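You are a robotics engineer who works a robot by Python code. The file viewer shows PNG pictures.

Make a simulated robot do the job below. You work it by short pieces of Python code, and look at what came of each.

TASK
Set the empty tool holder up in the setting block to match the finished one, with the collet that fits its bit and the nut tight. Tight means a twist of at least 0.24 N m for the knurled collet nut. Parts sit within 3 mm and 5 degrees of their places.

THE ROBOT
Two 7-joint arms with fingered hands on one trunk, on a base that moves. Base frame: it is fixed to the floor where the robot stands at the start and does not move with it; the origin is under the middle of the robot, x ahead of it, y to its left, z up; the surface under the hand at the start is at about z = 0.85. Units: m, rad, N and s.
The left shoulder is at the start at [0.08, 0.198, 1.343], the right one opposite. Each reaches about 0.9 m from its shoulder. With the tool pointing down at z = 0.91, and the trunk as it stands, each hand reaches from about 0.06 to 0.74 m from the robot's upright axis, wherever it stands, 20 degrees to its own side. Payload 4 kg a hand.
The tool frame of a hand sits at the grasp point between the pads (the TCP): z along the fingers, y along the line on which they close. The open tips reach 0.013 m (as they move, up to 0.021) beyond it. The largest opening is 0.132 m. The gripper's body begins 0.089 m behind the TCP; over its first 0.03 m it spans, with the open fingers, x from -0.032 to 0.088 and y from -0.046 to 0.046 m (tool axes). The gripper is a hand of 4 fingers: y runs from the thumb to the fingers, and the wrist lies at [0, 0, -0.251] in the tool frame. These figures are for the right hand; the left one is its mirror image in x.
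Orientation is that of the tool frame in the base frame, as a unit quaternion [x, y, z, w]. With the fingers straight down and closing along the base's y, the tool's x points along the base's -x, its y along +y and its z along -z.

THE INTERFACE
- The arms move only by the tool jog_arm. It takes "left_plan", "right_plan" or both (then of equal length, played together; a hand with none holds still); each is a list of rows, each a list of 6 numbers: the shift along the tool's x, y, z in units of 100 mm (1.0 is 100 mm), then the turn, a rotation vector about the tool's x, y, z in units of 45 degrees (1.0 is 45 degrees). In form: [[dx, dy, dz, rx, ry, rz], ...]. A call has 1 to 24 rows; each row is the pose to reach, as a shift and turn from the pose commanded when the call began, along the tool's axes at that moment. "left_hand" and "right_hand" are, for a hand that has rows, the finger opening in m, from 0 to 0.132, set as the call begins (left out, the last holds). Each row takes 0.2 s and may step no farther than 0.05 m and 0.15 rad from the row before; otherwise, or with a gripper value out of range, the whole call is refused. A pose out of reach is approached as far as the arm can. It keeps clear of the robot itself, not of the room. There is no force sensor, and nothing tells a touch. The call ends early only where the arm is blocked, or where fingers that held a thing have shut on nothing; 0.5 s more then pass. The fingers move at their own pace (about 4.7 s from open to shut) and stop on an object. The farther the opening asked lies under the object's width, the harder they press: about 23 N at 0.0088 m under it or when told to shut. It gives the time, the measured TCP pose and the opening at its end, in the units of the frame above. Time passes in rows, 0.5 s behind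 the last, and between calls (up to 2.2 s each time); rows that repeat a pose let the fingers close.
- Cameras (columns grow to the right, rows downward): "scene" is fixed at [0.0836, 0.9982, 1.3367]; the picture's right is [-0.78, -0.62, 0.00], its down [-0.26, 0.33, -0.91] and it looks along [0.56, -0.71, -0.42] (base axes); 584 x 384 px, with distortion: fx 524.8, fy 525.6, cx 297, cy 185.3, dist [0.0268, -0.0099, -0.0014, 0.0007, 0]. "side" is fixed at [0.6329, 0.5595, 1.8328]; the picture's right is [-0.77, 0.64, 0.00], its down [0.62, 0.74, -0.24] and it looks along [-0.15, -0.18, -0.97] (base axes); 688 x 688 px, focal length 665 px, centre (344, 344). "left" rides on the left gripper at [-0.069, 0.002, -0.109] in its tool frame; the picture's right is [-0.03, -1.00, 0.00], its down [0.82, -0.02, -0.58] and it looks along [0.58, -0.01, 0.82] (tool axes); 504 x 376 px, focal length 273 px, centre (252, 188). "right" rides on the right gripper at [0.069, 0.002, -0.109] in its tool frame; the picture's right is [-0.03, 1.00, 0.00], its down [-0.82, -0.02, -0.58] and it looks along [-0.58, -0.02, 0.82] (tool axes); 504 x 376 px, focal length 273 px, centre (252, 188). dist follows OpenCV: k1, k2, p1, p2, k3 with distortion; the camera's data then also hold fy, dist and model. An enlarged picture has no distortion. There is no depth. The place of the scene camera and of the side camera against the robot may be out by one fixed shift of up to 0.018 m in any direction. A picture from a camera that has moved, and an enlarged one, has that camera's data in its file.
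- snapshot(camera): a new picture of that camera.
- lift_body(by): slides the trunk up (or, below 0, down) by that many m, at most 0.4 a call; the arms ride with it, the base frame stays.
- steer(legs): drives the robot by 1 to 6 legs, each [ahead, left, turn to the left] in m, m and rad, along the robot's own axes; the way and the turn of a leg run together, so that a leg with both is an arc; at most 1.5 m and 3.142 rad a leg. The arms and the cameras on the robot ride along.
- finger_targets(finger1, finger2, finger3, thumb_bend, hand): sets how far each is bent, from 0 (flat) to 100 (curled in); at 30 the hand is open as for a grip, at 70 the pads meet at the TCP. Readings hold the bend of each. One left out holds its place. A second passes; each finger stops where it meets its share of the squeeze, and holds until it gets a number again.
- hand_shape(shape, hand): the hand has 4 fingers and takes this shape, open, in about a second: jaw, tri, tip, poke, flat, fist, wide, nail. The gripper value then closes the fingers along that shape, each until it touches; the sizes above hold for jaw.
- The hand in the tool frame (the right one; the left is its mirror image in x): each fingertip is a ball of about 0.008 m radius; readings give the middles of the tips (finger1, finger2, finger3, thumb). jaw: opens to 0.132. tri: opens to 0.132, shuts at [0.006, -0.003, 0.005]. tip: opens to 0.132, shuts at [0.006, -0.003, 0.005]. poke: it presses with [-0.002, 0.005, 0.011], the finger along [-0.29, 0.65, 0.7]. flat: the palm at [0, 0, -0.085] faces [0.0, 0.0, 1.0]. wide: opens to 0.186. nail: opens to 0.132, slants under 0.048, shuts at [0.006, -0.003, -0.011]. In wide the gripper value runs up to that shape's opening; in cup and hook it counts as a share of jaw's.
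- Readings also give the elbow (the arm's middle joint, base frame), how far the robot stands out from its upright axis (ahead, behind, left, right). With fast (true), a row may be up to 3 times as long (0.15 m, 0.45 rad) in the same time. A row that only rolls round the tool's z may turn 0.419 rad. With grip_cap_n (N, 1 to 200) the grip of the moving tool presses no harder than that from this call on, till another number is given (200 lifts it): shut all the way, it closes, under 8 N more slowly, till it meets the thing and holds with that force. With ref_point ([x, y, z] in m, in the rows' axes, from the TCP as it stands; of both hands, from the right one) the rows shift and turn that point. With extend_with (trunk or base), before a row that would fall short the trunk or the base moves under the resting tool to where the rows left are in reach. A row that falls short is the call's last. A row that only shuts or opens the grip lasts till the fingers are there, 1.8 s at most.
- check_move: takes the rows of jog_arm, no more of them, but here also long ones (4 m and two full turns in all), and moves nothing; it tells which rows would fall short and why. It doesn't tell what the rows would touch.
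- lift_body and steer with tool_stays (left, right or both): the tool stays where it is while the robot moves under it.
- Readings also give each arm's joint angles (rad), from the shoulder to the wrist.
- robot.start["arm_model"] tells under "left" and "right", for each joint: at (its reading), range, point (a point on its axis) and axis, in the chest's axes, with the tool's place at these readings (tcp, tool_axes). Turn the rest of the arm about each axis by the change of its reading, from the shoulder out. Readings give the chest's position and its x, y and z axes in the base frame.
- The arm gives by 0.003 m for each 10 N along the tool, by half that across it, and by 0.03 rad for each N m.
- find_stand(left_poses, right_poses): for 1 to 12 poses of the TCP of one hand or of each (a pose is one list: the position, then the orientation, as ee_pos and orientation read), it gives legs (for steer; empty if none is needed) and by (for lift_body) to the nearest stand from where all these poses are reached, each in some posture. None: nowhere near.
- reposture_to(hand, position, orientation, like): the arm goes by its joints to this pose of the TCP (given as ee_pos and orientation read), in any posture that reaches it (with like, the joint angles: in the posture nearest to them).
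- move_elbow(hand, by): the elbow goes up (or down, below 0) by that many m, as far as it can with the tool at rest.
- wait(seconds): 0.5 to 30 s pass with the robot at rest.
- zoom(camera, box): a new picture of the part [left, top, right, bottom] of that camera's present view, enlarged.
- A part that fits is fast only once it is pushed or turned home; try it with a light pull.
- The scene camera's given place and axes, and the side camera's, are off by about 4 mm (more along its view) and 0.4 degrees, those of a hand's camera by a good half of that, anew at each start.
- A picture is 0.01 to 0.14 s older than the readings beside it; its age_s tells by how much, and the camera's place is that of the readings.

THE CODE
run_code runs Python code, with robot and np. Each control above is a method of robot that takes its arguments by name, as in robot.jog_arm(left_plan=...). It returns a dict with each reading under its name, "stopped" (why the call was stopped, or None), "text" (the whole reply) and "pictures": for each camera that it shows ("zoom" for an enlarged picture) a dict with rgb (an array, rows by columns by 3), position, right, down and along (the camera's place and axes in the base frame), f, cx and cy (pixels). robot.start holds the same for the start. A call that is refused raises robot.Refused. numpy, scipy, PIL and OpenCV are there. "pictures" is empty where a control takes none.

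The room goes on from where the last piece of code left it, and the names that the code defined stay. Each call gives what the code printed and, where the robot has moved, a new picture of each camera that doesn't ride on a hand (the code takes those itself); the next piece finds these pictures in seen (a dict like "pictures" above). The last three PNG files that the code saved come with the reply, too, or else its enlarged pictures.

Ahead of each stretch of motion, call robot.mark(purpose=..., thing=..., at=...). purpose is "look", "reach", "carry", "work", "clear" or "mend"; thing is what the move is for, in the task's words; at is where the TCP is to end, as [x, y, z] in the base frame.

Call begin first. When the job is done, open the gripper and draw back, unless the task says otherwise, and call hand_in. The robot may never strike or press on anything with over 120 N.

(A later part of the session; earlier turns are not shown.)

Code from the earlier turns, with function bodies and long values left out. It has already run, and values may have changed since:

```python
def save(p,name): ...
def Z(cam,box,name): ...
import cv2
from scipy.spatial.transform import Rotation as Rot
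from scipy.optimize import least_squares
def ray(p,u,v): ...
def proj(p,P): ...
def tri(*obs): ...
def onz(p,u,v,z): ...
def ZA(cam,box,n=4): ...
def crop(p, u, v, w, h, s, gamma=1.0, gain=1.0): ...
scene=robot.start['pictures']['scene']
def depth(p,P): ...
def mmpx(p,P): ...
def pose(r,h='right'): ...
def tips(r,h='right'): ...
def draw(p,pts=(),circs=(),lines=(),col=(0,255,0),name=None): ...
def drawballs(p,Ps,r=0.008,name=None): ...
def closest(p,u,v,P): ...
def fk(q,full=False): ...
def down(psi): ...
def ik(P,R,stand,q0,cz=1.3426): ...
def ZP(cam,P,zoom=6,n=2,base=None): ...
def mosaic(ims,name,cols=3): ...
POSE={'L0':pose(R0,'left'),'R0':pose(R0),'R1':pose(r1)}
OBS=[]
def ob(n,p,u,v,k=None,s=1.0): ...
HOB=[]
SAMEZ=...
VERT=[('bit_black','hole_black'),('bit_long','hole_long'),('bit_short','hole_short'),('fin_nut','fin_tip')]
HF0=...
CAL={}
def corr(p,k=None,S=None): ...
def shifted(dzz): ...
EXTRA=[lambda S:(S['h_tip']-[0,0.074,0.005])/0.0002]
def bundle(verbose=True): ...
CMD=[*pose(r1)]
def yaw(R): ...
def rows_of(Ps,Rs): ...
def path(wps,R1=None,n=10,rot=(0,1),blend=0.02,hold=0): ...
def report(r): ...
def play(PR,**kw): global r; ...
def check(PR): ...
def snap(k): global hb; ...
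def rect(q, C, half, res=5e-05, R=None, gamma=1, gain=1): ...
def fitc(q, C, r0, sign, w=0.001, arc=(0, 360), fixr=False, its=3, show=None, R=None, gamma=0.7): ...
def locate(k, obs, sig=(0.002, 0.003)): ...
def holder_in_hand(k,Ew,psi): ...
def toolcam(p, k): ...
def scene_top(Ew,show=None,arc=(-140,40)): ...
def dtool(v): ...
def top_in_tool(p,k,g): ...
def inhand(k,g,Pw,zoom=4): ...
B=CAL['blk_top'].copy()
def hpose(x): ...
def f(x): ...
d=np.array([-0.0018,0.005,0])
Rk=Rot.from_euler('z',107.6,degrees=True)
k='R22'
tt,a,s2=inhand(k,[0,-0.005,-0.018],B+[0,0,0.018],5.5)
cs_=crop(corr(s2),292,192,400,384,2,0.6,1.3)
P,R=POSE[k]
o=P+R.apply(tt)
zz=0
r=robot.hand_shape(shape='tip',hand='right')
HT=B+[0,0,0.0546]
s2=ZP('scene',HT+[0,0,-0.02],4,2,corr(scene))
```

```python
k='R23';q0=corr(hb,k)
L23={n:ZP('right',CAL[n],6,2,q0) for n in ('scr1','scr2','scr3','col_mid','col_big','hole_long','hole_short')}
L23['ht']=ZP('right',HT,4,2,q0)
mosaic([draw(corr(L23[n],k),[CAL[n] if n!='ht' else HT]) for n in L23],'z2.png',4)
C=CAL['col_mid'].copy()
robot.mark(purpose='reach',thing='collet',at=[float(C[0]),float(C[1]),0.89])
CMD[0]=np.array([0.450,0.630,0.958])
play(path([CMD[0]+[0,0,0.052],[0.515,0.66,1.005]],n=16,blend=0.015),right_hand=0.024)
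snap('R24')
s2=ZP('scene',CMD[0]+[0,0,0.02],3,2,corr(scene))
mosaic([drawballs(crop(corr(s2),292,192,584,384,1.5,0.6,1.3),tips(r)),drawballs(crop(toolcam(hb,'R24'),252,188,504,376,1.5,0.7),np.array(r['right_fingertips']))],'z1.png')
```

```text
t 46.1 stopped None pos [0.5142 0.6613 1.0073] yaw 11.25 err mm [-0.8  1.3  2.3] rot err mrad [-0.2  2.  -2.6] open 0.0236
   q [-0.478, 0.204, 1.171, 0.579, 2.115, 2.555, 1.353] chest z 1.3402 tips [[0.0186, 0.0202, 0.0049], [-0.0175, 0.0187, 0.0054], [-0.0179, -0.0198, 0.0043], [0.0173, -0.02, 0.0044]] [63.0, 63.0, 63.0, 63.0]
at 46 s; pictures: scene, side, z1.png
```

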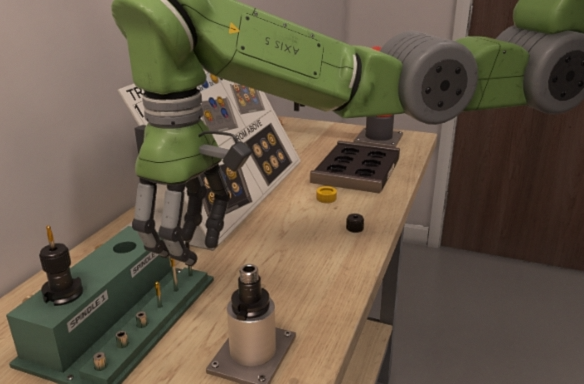

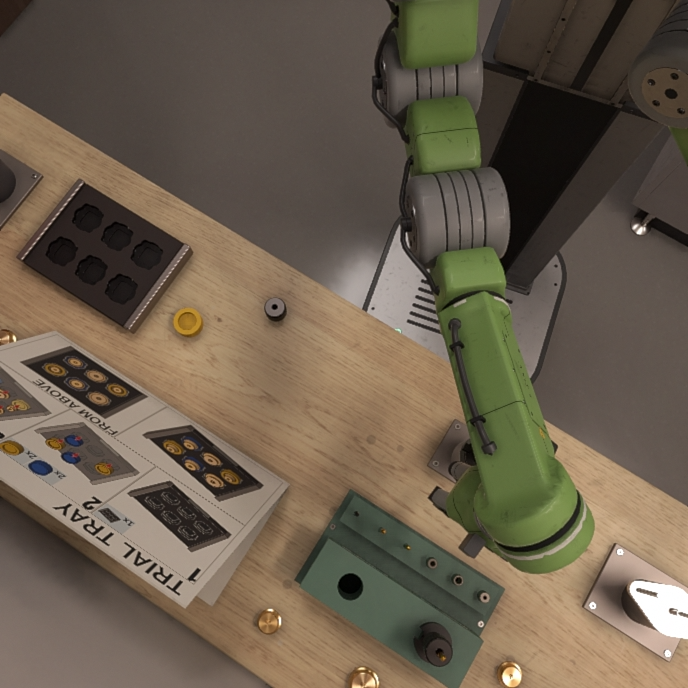

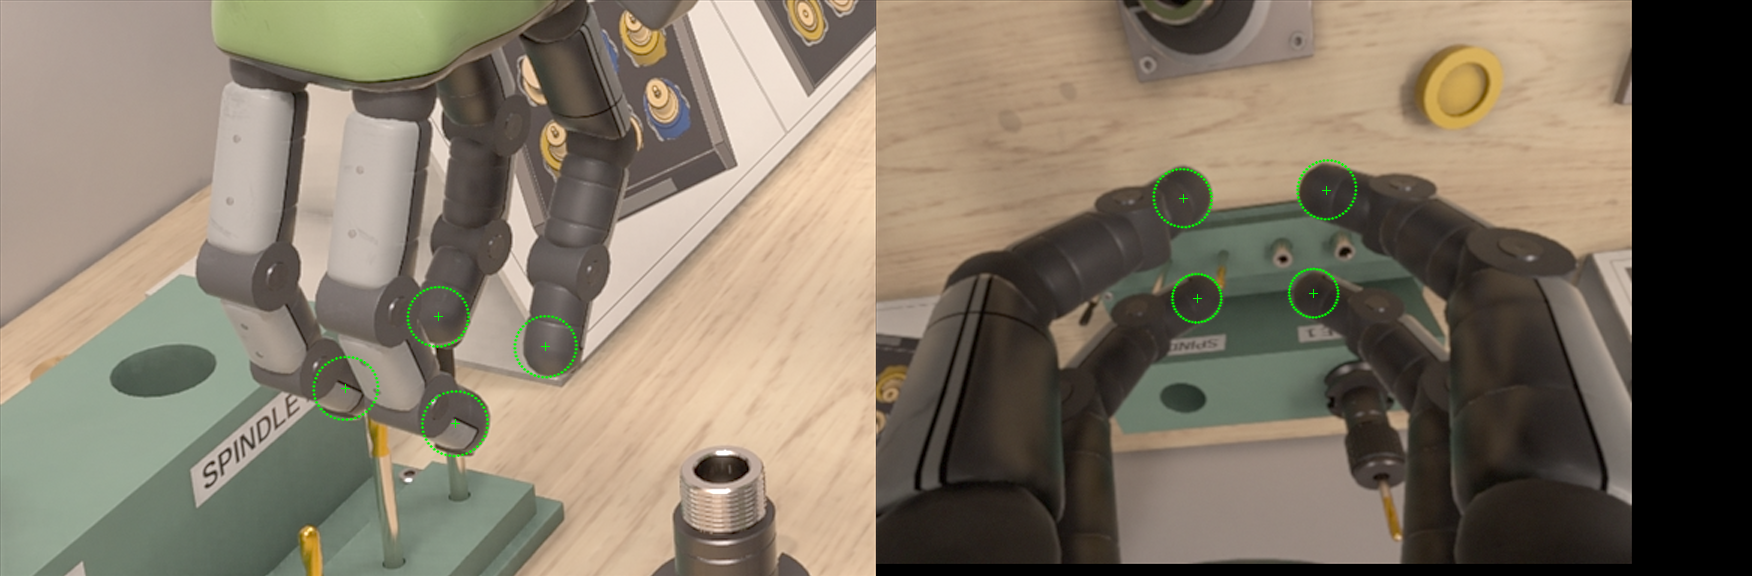

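```python
k='R23'
mosaic([draw(corr(L23[n],k),[CAL[n] if n!='ht' else HT]) for n in L23],'z2.png',4)
k='R24';q0=corr(hb,k);r24=r
L24={n:ZP('right',CAL[n],6,2,q0) for n in ('scr2','col_mid','col_big','fin_nut')}
sH=ZP('scene',HT+[0,0,-0.02],6,4,corr(scene))
ims=[draw(corr(L24[n],k),[CAL[n]]) for n in L24]
mosaic(ims,'z3.png',4)
u,v=proj(corr(sH),HT)
mosaic([draw(crop(corr(sH),u,v+25,160,160,5,0.7),[HT],circs=[(HT,0.0103),(HT,0.0077)]),rect(corr(sH),HT,0.014,0.000035,gamma=0.7)],'z1.png')
qt=crop(toolcam(hb,'R24'),252,188,504,376,1.5)
for uv,x in (((1402-876,186),0.0265),((1518-876,250),0.0273),((1377-876,307),-0.0095),((1136-876,311),-0.0095),((1128-876,199),0.0265)):
    o,d=ray(qt,*uv);print(o+d*(x-o[0])/d[0])
```

```text
[ 0.0265  0.0347 -0.0128]
[ 0.0273  0.0452 -0.0435]
[-0.0095  0.0343 -0.0126]
[-0.0095 -0.0342 -0.0126]
[ 0.0265 -0.0281 -0.0168]
at 46 s; pictures: z1.png
```

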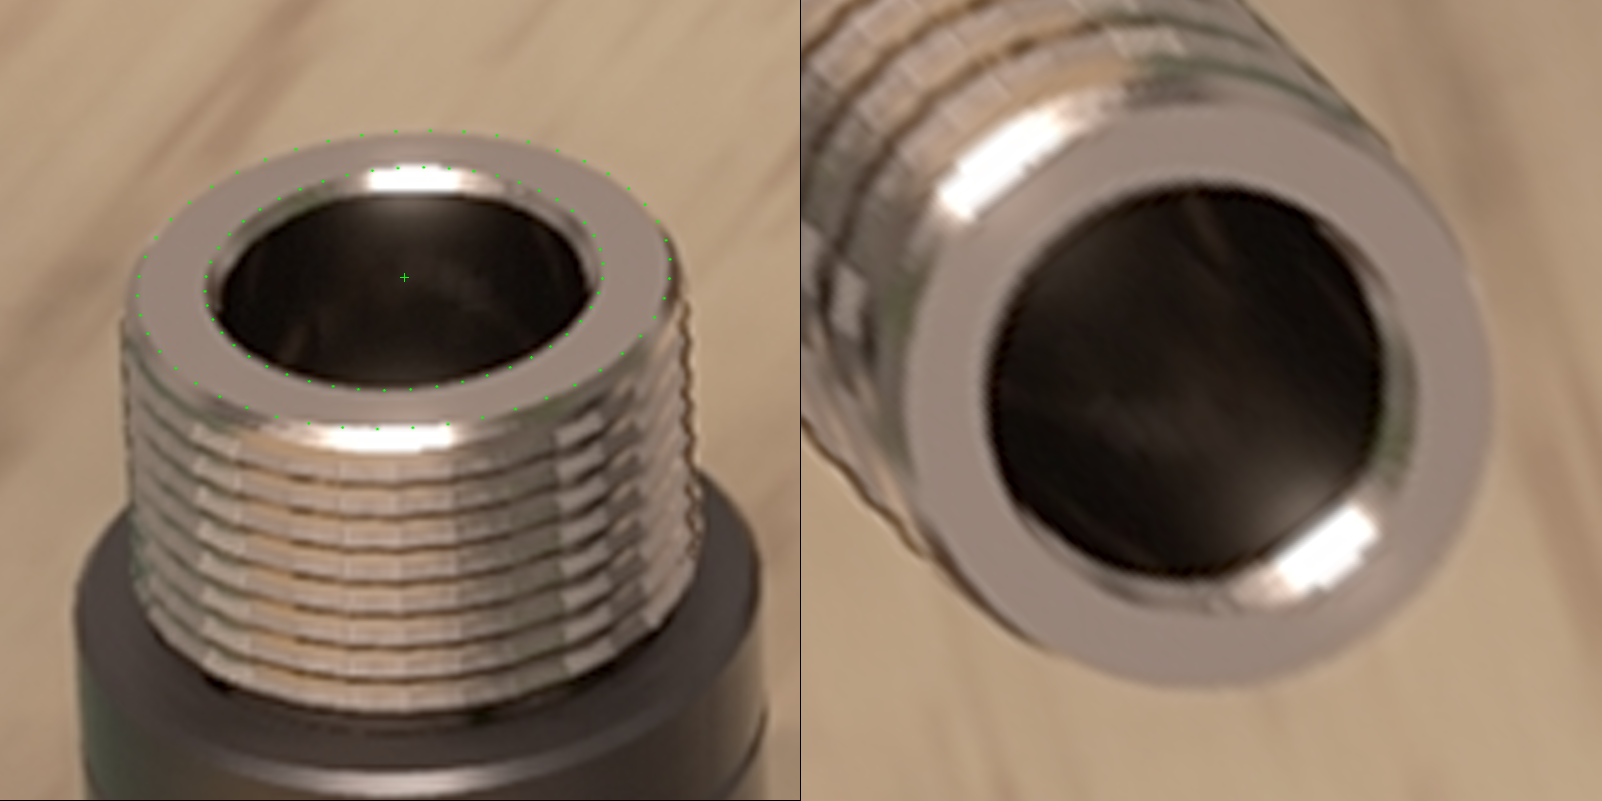

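```python
ims=[];NEW=[]
for k,L in (('R23',L23),('R24',L24)):
    for n,p in L.items():
        if n.startswith('hole') or n=='fin_nut':continue
        q=corr(p,k);P=HT if n=='ht' else CAL[n]
        im=rect(q,P,0.012,0.00006,gamma=0.7);cv2.drawMarker(im,(200,200),(0,255,0),cv2.MARKER_CROSS,12,1);cv2.putText(im,k+n,(5,20),0,0.6,(255,255,0));ims.append(im)
mosaic(ims,'z1.png',3)
```

```text
at 46 s; pictures: z1.png
```

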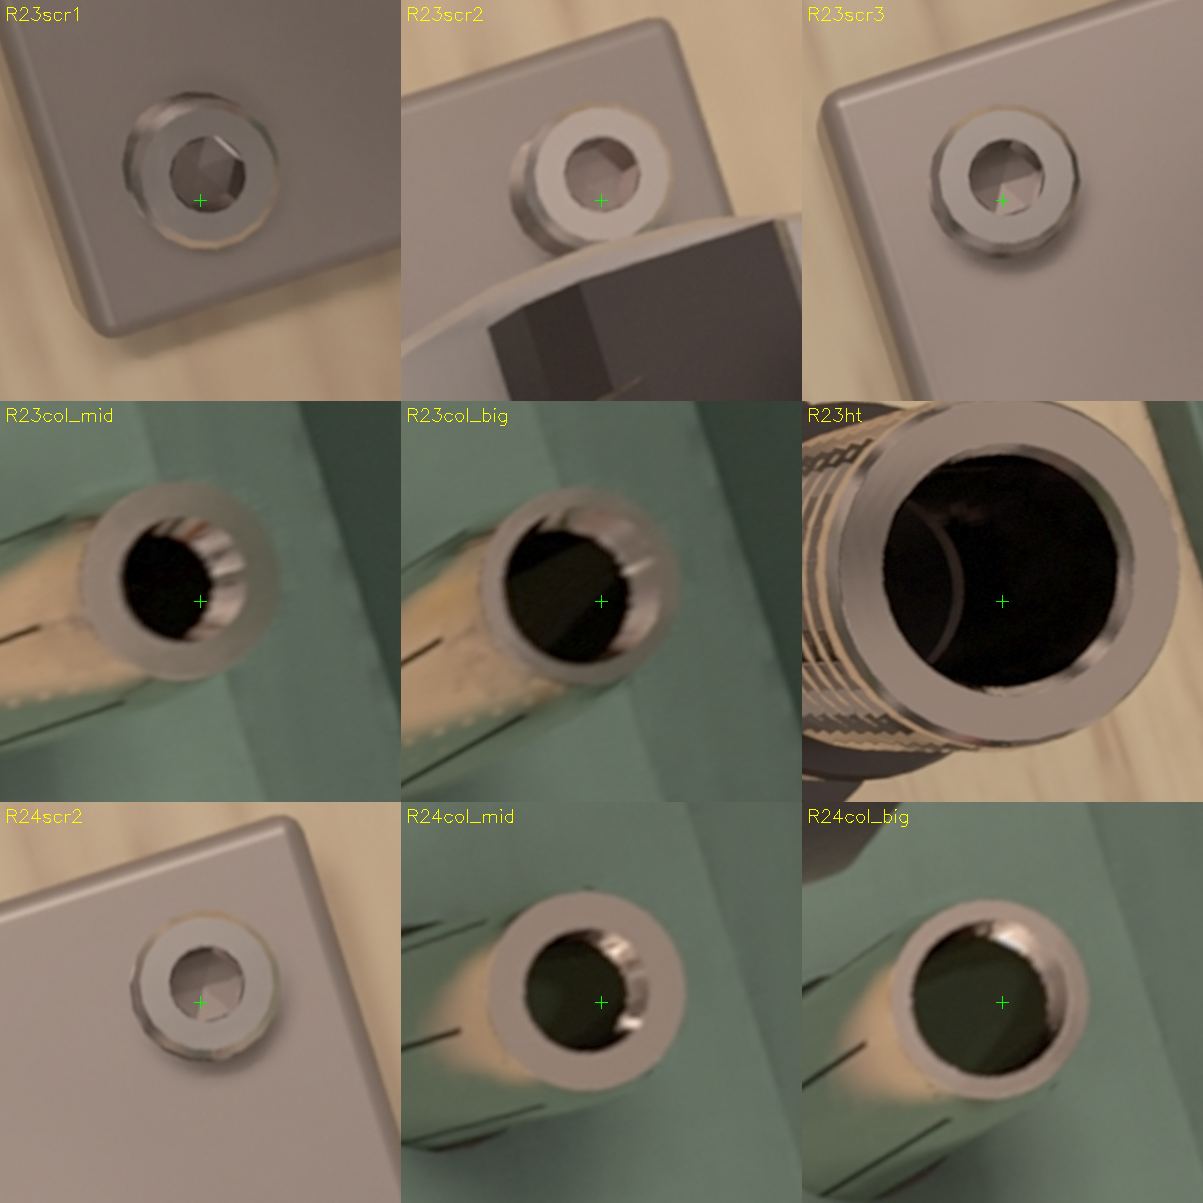

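```python
for k,L,n,u,v in [('R23',L23,'scr1',208,175),('R23',L23,'scr2',202,175),('R23',L23,'scr3',204,177),('R23',L23,'col_mid',181,179),('R23',L23,'col_big',182,185),('R23',L23,'ht',208,170),('R24',L24,'scr2',207,182),('R24',L24,'col_mid',186,189),('R24',L24,'col_big',187,197)]:
    P=(HT if n=='ht' else CAL[n])+np.array([u-200,200-v,0])*0.00006
    ob(n,L[n],*proj(corr(L[n],k),P),k,1.2)
ob('ht',sH,*proj(corr(sH),HT+[0,0.0001,0]));CAL['ht']=HT.copy()
def bundle(verbose=True):
    X={'shift':np.zeros(3),'c_scene':np.zeros(6),'c_side':np.zeros(6),'c_right':np.zeros(6)}
    for k in sorted(set([o[4] for o in OBS if o[4]]+[o[6] for o in HOB])):X['e_'+k]=np.zeros(6)
    for n in sorted(set(o[0] for o in OBS)):X[n]=CAL[n]
    for f in HF0:X['h_'+f]=np.array(HF0[f],float)
    for k in X:
        if k in CAL:X[k]=CAL[k].copy()
    keys=list(X);ix=np.cumsum([0]+[len(X[k]) for k in keys])
    def un(x):return {k:x[ix[i]:ix[i+1]] for i,k in enumerate(keys)}
    def res(x,show=False):
        S=un(x);out=[]
        for n,p,u,v,k,s in OBS:
            e=(proj(corr(p,k,S),S[n])-[u,v])/s;out.append(e)
            if show and np.abs(e).max()>1.8:print('  res',n,p['cam'],k,e*s)
        for f,sx,sy,p,u,v,k in HOB:
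            h=S['h_'+f];e=S['e_'+k];P=POSE[k][0]+e[:3]+(Rot.from_rotvec(e[3:])*POSE[k][1]).apply([sx*0.018+h[0],sy*h[1],h[2]])
            q=corr(p,k,S);e=(proj(q,P)-[u,v])*mmpx(q,P)/0.35;out.append(e)
        for a,b in SAMEZ:out.append([(S[a][2]-S[b][2])/0.0001])
        for a,b in VERT:out.append((S[a][:2]-S[b][:2])/0.0003)
        for f in ('m1','m2','p1','p2'):out.append([S['h_'+f][0]/0.0001])
        for g in EXTRA:out.append(g(S))
        out.append(S['shift']/0.01)
        for c in ('c_scene','c_side'):out.append(S[c]/np.r_[[0.004]*3,[0.006]*3])
        out.append(S['c_right']/np.r_[[0.004]*3,[0.004]*3])
        for k in keys:
            if k.startswith('e_'):out.append(S[k]/np.r_[[0.001]*3,[0.0025]*3])
        return np.concatenate(out)
    s=least_squares(res,np.concatenate([X[k] for k in keys]),x_scale=0.001,loss='soft_l1',f_scale=2,max_nfev=15)
    CAL.update(un(s.x));C=np.linalg.inv(s.jac.T@s.jac);SD=un(np.sqrt(np.diag(C)))
    res(s.x,True);print('cost',s.cost)
    for k in keys:
        if verbose is True or (verbose and k in verbose):print(k,CAL[k],(SD[k]*1000).round(1))
bundle(['c_right','ht','blk_top','col_mid','bit_long','hole_long','nut_top','fin_nut','fin_tip','rc1','e_R0','e_R1','e_R2','e_R23','e_R24'])
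C=CAL['col_mid'].copy();HT=CAL['ht'].copy();B=CAL['blk_top'].copy()
def trap(n,a=0.18):
    t=np.linspace(0,1,2001);v=np.minimum(1,np.minimum(t,1-t)/a);s=np.cumsum(v);s/=s[-1]
    return np.interp(np.arange(1,n+1)/n,t,s)
def with_yaw(PR,p1,m=None,lead=0):
    n=len(PR[0]);m=m or n-lead;p0=yaw(CMD[1]);f=np.r_[np.zeros(lead),trap(m),np.ones(n-m-lead)]
    return PR[0],[down(p0+(p1-p0)*x) for x in f]
CMD[0]=POSE['R24'][0]+CAL['e_R24'][:3]
G=C+down(167.6).apply([-0.018,0,0]);G[2]=0.930
PR=with_yaw(path([G+[-0.005,-0.003,0.045],G],n=24,blend=0.03),167.6,23)
txt=robot.check_move(right_plan=rows_of(*PR))['text'];print(txt)
if 'every row is in reach' in txt:
    robot.mark(purpose='reach',thing='collet',at=[float(G[0]),float(G[1]),0.887])
    play(PR)
    k='R25';snap(k);q0=corr(hb,k)
    L={n:ZP('right',CAL[n],6,2,q0) for n in ('col_mid','col_big','ht')}
    s2=ZP('scene',C+[0,0,0.03],3,2,corr(scene))
    mosaic([drawballs(crop(corr(s2),292,192,584,384,1.5,0.6,1.3),tips(r)),draw(crop(q0,252,188,504,376,1.5,0.7),[CAL[n] for n in ('col_mid','col_big','col_small','ht','scr1','scr2','scr3')])],'z1.png')
```

```text
cost 50.68720921323866
c_right [-0.0042 -0.0003  0.0056  0.004  -0.0003 -0.0007] [0.4 0.4 0.4 2.  2.1 1.5]
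e_R0 [ 0.0001  0.0018 -0.0005 -0.0002 -0.0006 -0.0002] [0.7 1.1 0.8 2.4 2.3 2.3]
e_R1 [ 0.0002  0.0005 -0.0006 -0.0015  0.0005  0.0003] [0.6 0.6 0.6 1.6 1.7 1.5]
e_R2 [-0.0006 -0.0011 -0.0004  0.001   0.0013  0.0002] [0.6 0.7 0.7 2.2 2.3 1.9]
e_R23 [-0.0002 -0.0009  0.0001  0.0003 -0.0014 -0.0015] [0.5 0.6 0.6 2.3 2.  1.6]
e_R24 [-0.0003 -0.0005  0.0013 -0.0001 -0.0001  0.0006] [0.6 0.6 0.7 2.4 2.4 1.8]
bit_long [0.6109 0.6156 0.9304] [0.6 0.6 1. ]
blk_top [0.4502 0.6272 0.9252] [0.6 0.6 0.8]
col_mid [0.5868 0.6915 0.887 ] [0.6 0.6 0.7]
fin_nut [0.6505 0.754  0.991 ] [0.6 0.6 0.8]
fin_tip [0.6505 0.754  1.021 ] [0.7 0.7 1. ]
hole_long [0.6109 0.6157 0.871 ] [0.6 0.6 0.8]
ht [0.4502 0.6272 0.9797] [0.6 0.6 0.7]
nut_top [0.5244 0.2743 0.8744] [0.7 0.9 0.9]
rc1 [0.6704 0.5774 0.9258] [0.6 0.6 0.9]
every row is in reach
right fingertips at the last pose, as now bent (base frame): [[0.583, 0.672, 0.923], [0.548, 0.68, 0.923], [0.557, 0.718, 0.923], [0.592, 0.711, 0.923]]
t 51.4 stopped None pos [0.57   0.6944 0.9287] yaw 167.48 err mm [ 0.8 -1.  -1.3] rot err mrad [-2.   0.2 -2. ] open 0.0236
   q [-0.429, 0.517, 0.901, 0.197, 2.494, 1.97, -1.042] chest z 1.3401 tips [[0.0186, 0.0202, 0.0049], [-0.0175, 0.0187, 0.0054], [-0.0179, -0.0198, 0.0043], [0.0173, -0.02, 0.0044]] [63.0, 63.0, 63.0, 63.0]
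at 51 s; pictures: scene, side, z1.png
```

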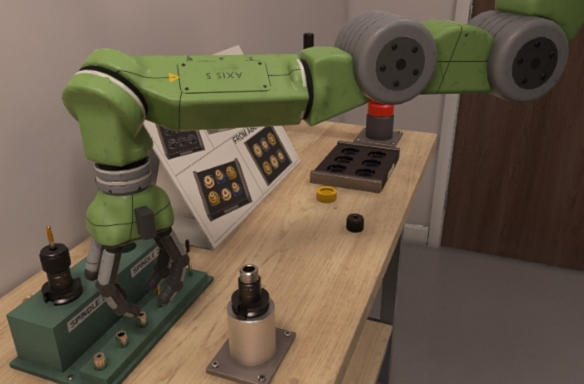

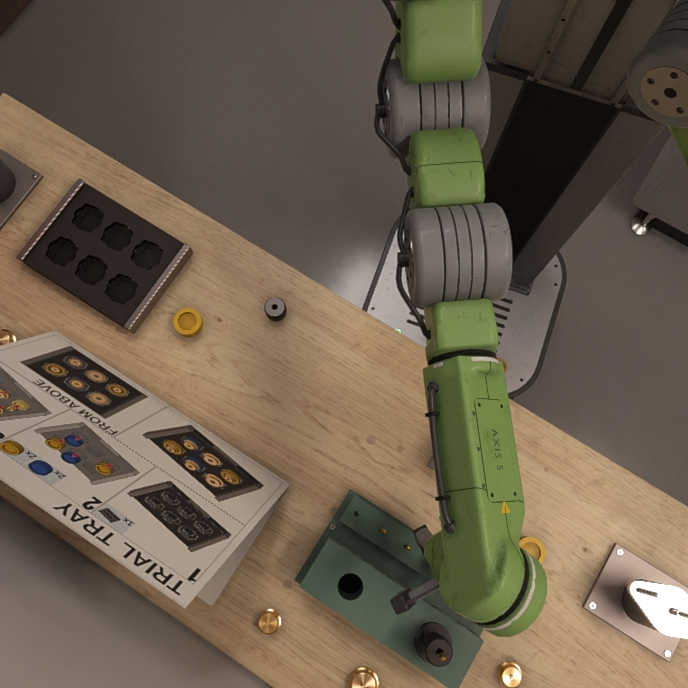

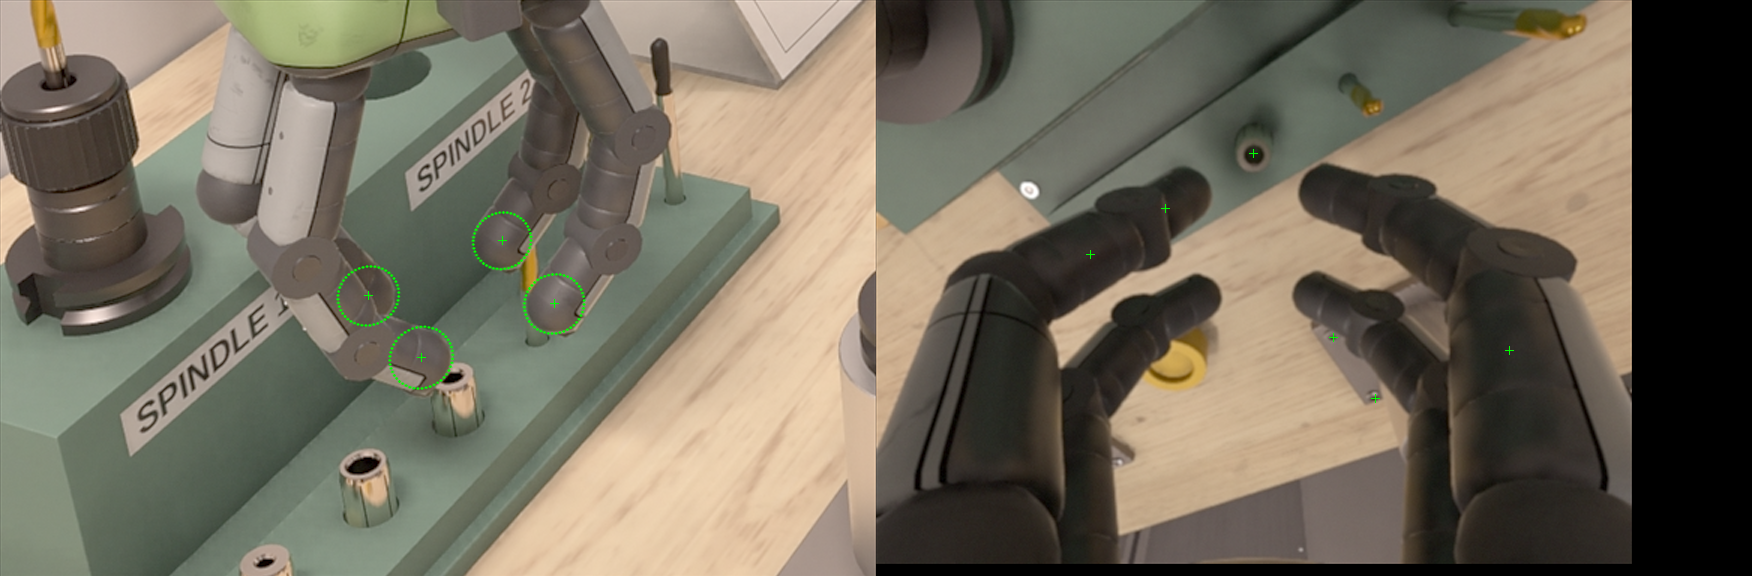

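```python
def land(k,names,extra=()):
    CAL.pop('e_'+k,None);q0=corr(hb,k);obs=[];ims=[]
    for n,r0,sg in names:
        p=ZP('right',CAL[n],6,2,q0);f=fitc(corr(p,k),CAL[n],r0,sg,0.0022,its=5,show=ims)
        print('  ',n,((f[0]-CAL[n])*1000).round(2),'r %.2f fit %.2f'%(f[1]*1000,f[2]))
        if f[2]<0.15:obs.append((CAL[n],p,*proj(corr(p,k),f[0]),1.2))
    pt,Rt=locate(k,obs+list(extra),sig=(0.001,0.0025))
    return pt,Rt,ims
pt,Rt,ims=land('R25',[('col_mid',0.006,-1),('rscr2',0.004,-1)])
print(pt,'collet in tool',Rt.inv().apply(C-pt))
mosaic(ims,'z2.png')
if np.linalg.norm((pt-CMD[0])[:2])<0.003:
    CMD[0]=pt.copy();G[2]=0.8868
    play(path([G+[0,0,0.02],G],n=7))
    k='R26';snap(k)
    pt,Rt,ims=land(k,[('col_mid',0.006,-1)])
    print(pt,'collet in tool',Rt.inv().apply(C-pt))
    tt=pt+Rt.apply(np.array(r['right_fingertips']))
    s2=ZP('scene',C+[0,0,0.0],4,2,corr(scene));a=ZP('right',C,2.2,2,corr(hb,k))
    mosaic([drawballs(crop(corr(s2),292,192,584,384,1.5,0.6,1.3),tt),drawballs(crop(corr(a,k),252,188,504,376,1.5,0.7),tt)],'z1.png')
```

```text
col_mid [-0.96 -0.03  0.  ] r 5.92 fit 0.00
   rscr2 [-0.99 -0.42  0.  ] r 3.53 fit 0.00
pose error mm/mrad [ 1.09 -0.02  0.47  0.72 -0.4  -0.23] res [ 0.1 -0.1 -0.2  0.1]
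[0.5711 0.6944 0.9292] collet in tool [ 0.0159 -0.0007  0.0421]
t 53.2 stopped None pos [0.5667 0.6968 0.8862] yaw 167.37 err mm [-2.5  1.4 -0.6] rot err mrad [-2.   0.2 -4. ] open 0.0236
   q [-0.435, 0.524, 0.764, 0.269, 2.534, 1.89, -0.995] chest z 1.3355 tips [[0.0186, 0.0202, 0.0049], [-0.0175, 0.0187, 0.0054], [-0.0179, -0.0198, 0.0043], [0.0173, -0.02, 0.0044]] [63.0, 63.0, 63.0, 63.0]
   col_mid [0.01 0.89 0.  ] r 5.94 fit 0.00
pose error mm/mrad [-0.04 -0.88 -0.07  0.01  0.01 -0.11] res [ 0.1 -0. ]
[0.5667 0.6959 0.8861] collet in tool [ 0.0206 -0.0001 -0.0009]
at 53 s; pictures: scene, side, z2.png, z1.png
```

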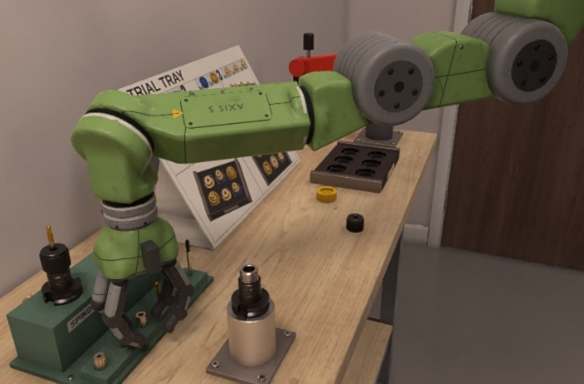

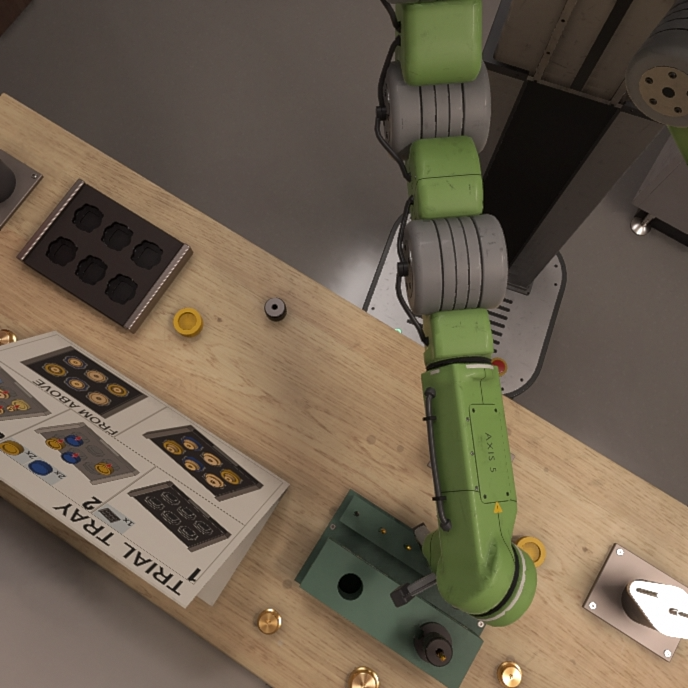

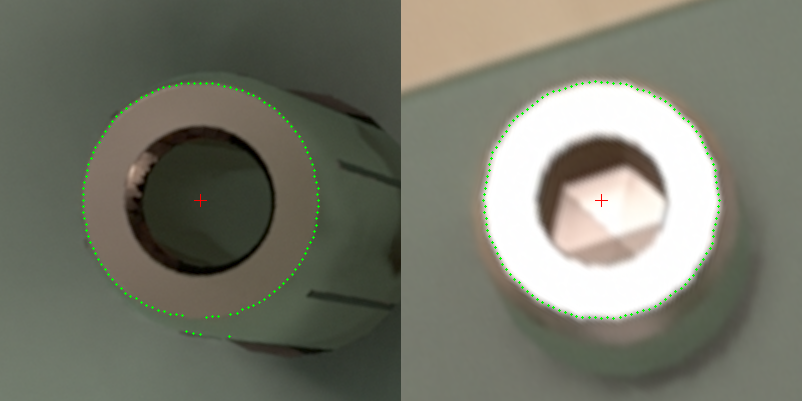

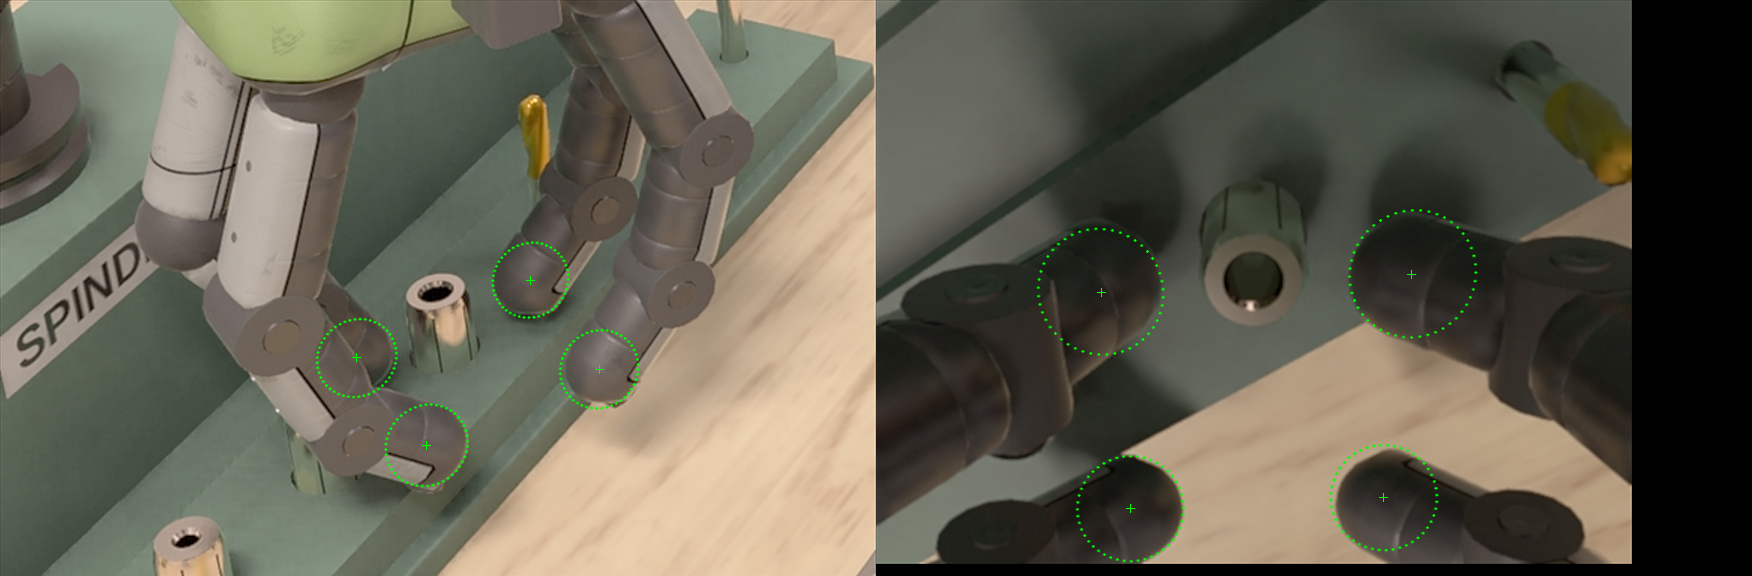

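```python
def fitball(q,P,arcdir,span=80,show=None,sign=0,w=0.0012):
    d=P-q['position'];d/=np.linalg.norm(d);ex=np.array(arcdir,float);ex-=d*(ex@d);ex/=np.linalg.norm(ex)
    R=Rot.from_matrix(np.stack([ex,np.cross(-d,ex),-d],1))
    return fitc(q,P,0.008,sign,w,arc=(-span,span) if np.isscalar(span) else span,fixr=True,R=R,show=show,gamma=0.5)
CMD[0]=pt.copy()
play(path([dtool([0.0024,0,-0.0005])],n=2),right_hand=0.019)
def pinchcheck(k,Pw,name=None):
    snap(k)
    pt,Rt,ims=land(k,[name]) if name else (*POSE[k],[])
    ft=np.array(r['right_fingertips']);ft[:,0]=np.sign(ft[:,0])*0.018;tt=pt+Rt.apply(ft)
    s2=ZP('scene',Pw+[0,0,-0.005],5,3,corr(scene));a=ZP('right',Pw+[0,0,-0.005],3,3,corr(hb,k))
    for i,sy in ((0,-1),(3,1)):
        f=fitball(corr(a,k),tt[i],Rt.apply([0,sy,0.5]),show=ims);print('  ball',i,'hand cam offset (tool mm)',(Rt.inv().apply(f[0]-tt[i])*1000).round(2),round(f[2],2))
    for i,sy in ((0,-1),(1,-1),(2,1)):
        f=fitball(corr(s2),tt[i],Rt.apply([0,sy,0]),60,show=ims);print('  ball',i,'scene offset (tool mm)',(Rt.inv().apply(f[0]-tt[i])*1000).round(2),round(f[2],2))
    print(pt,'part in tool',Rt.inv().apply(Pw-pt))
    mosaic(ims,'z2.png')
    mosaic([drawballs(crop(corr(s2),292,192,584,384,1.5,0.6,1.3),tt),drawballs(crop(corr(a,k),252,188,504,376,1.5,0.7),tt)],'z1.png')
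    return pt,Rt
pt,Rt=pinchcheck('R27',C,('col_mid',0.006,-1))
```

```text
t 54.1 stopped None pos [0.5702 0.6956 0.8866] yaw 167.48 err mm [ 1.2  0.2 -0. ] rot err mrad [-2.   0.2 -2. ] open 0.0185
   q [-0.429, 0.534, 0.757, 0.265, 2.536, 1.888, -1.0] chest z 1.3355 tips [[0.0179, 0.0171, 0.0052], [-0.0181, 0.0168, 0.0051], [-0.0183, -0.0169, 0.0054], [0.0173, -0.017, 0.0047]] [64.0, 64.0, 64.0, 64.0]
   col_mid [-0.97  0.87  0.  ] r 5.96 fit 0.00
pose error mm/mrad [ 0.77 -0.82 -0.43  0.01  0.05 -0.07] res [ 0.1 -0.1]
  ball 0 hand cam offset (tool mm) [-0.69  0.42 -0.35] 0.08
  ball 3 hand cam offset (tool mm) [-0.58 -0.77 -0.37] 0.08
  ball 0 scene offset (tool mm) [ 0.3   0.35 -0.54] 0.04
  ball 1 scene offset (tool mm) [-0.05  0.66 -0.24] 0.04
  ball 2 scene offset (tool mm) [ 0.2  -0.03 -0.23] 0.08
[0.571  0.6948 0.8862] part in tool [ 0.0161 -0.0002 -0.0009]
at 54 s; pictures: scene, side, z2.png, z1.png
```

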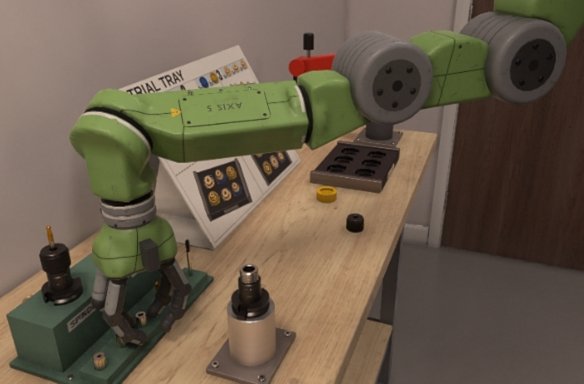

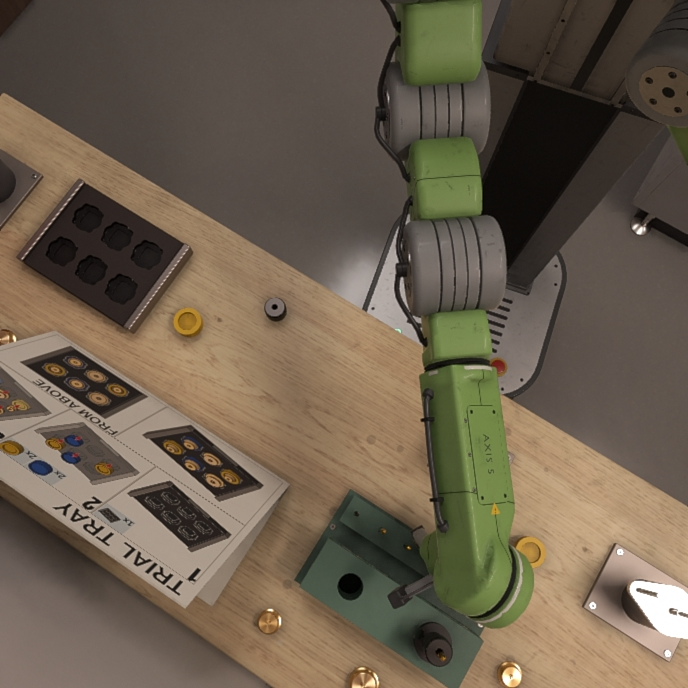

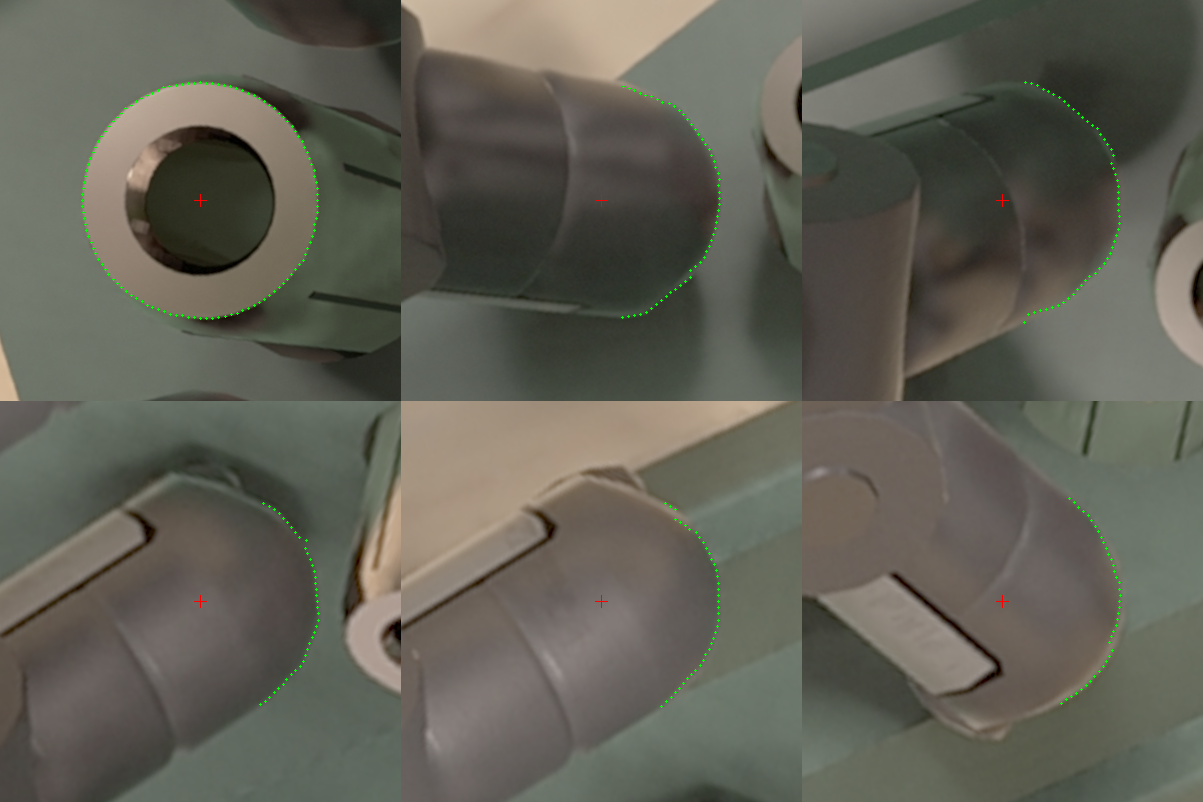

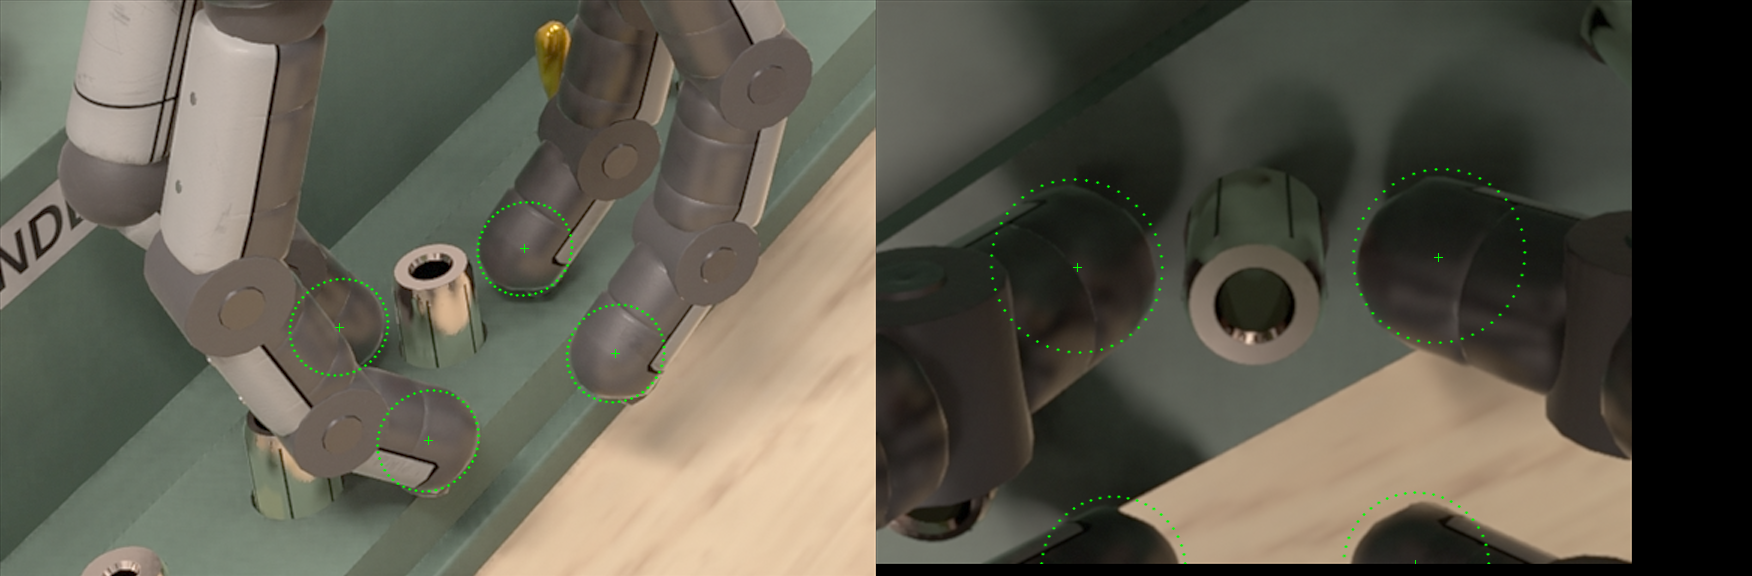

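```python
CMD[0]=pt.copy()
play(path([dtool([-0.0012,0,0])],n=5))
pt,Rt=pinchcheck('R28',C,('col_mid',0.006,-1))
```

```text
t 55.6 stopped None pos [0.5691 0.6956 0.8869] yaw 167.48 err mm [-0.7  0.6  0.7] rot err mrad [-2.   0.2 -2. ] open 0.0189
   q [-0.431, 0.534, 0.754, 0.267, 2.536, 1.887, -0.997] chest z 1.3355 tips [[0.0179, 0.0171, 0.0052], [-0.0181, 0.0168, 0.0051], [-0.0183, -0.0169, 0.0054], [0.0173, -0.017, 0.0047]] [64.0, 64.0, 64.0, 64.0]
   col_mid [-0.2 -0.3  0. ] r 5.90 fit 0.00
pose error mm/mrad [ 0.18  0.31 -0.05  0.    0.01  0.04] res [-0. -0.]
  ball 0 hand cam offset (tool mm) [0.14 0.31 0.02] 0.06
  ball 3 hand cam offset (tool mm) [ 0.29 -0.71  0.  ] 0.1
  ball 0 scene offset (tool mm) [-0.07  0.27 -0.04] 0.04
  ball 1 scene offset (tool mm) [-0.45  0.78  0.17] 0.04
  ball 2 scene offset (tool mm) [-0.13 -0.77  0.45] 0.08
[0.5693 0.6959 0.8869] part in tool [ 0.018   0.0005 -0.0002]
at 56 s; pictures: scene, side, z2.png, z1.png
```

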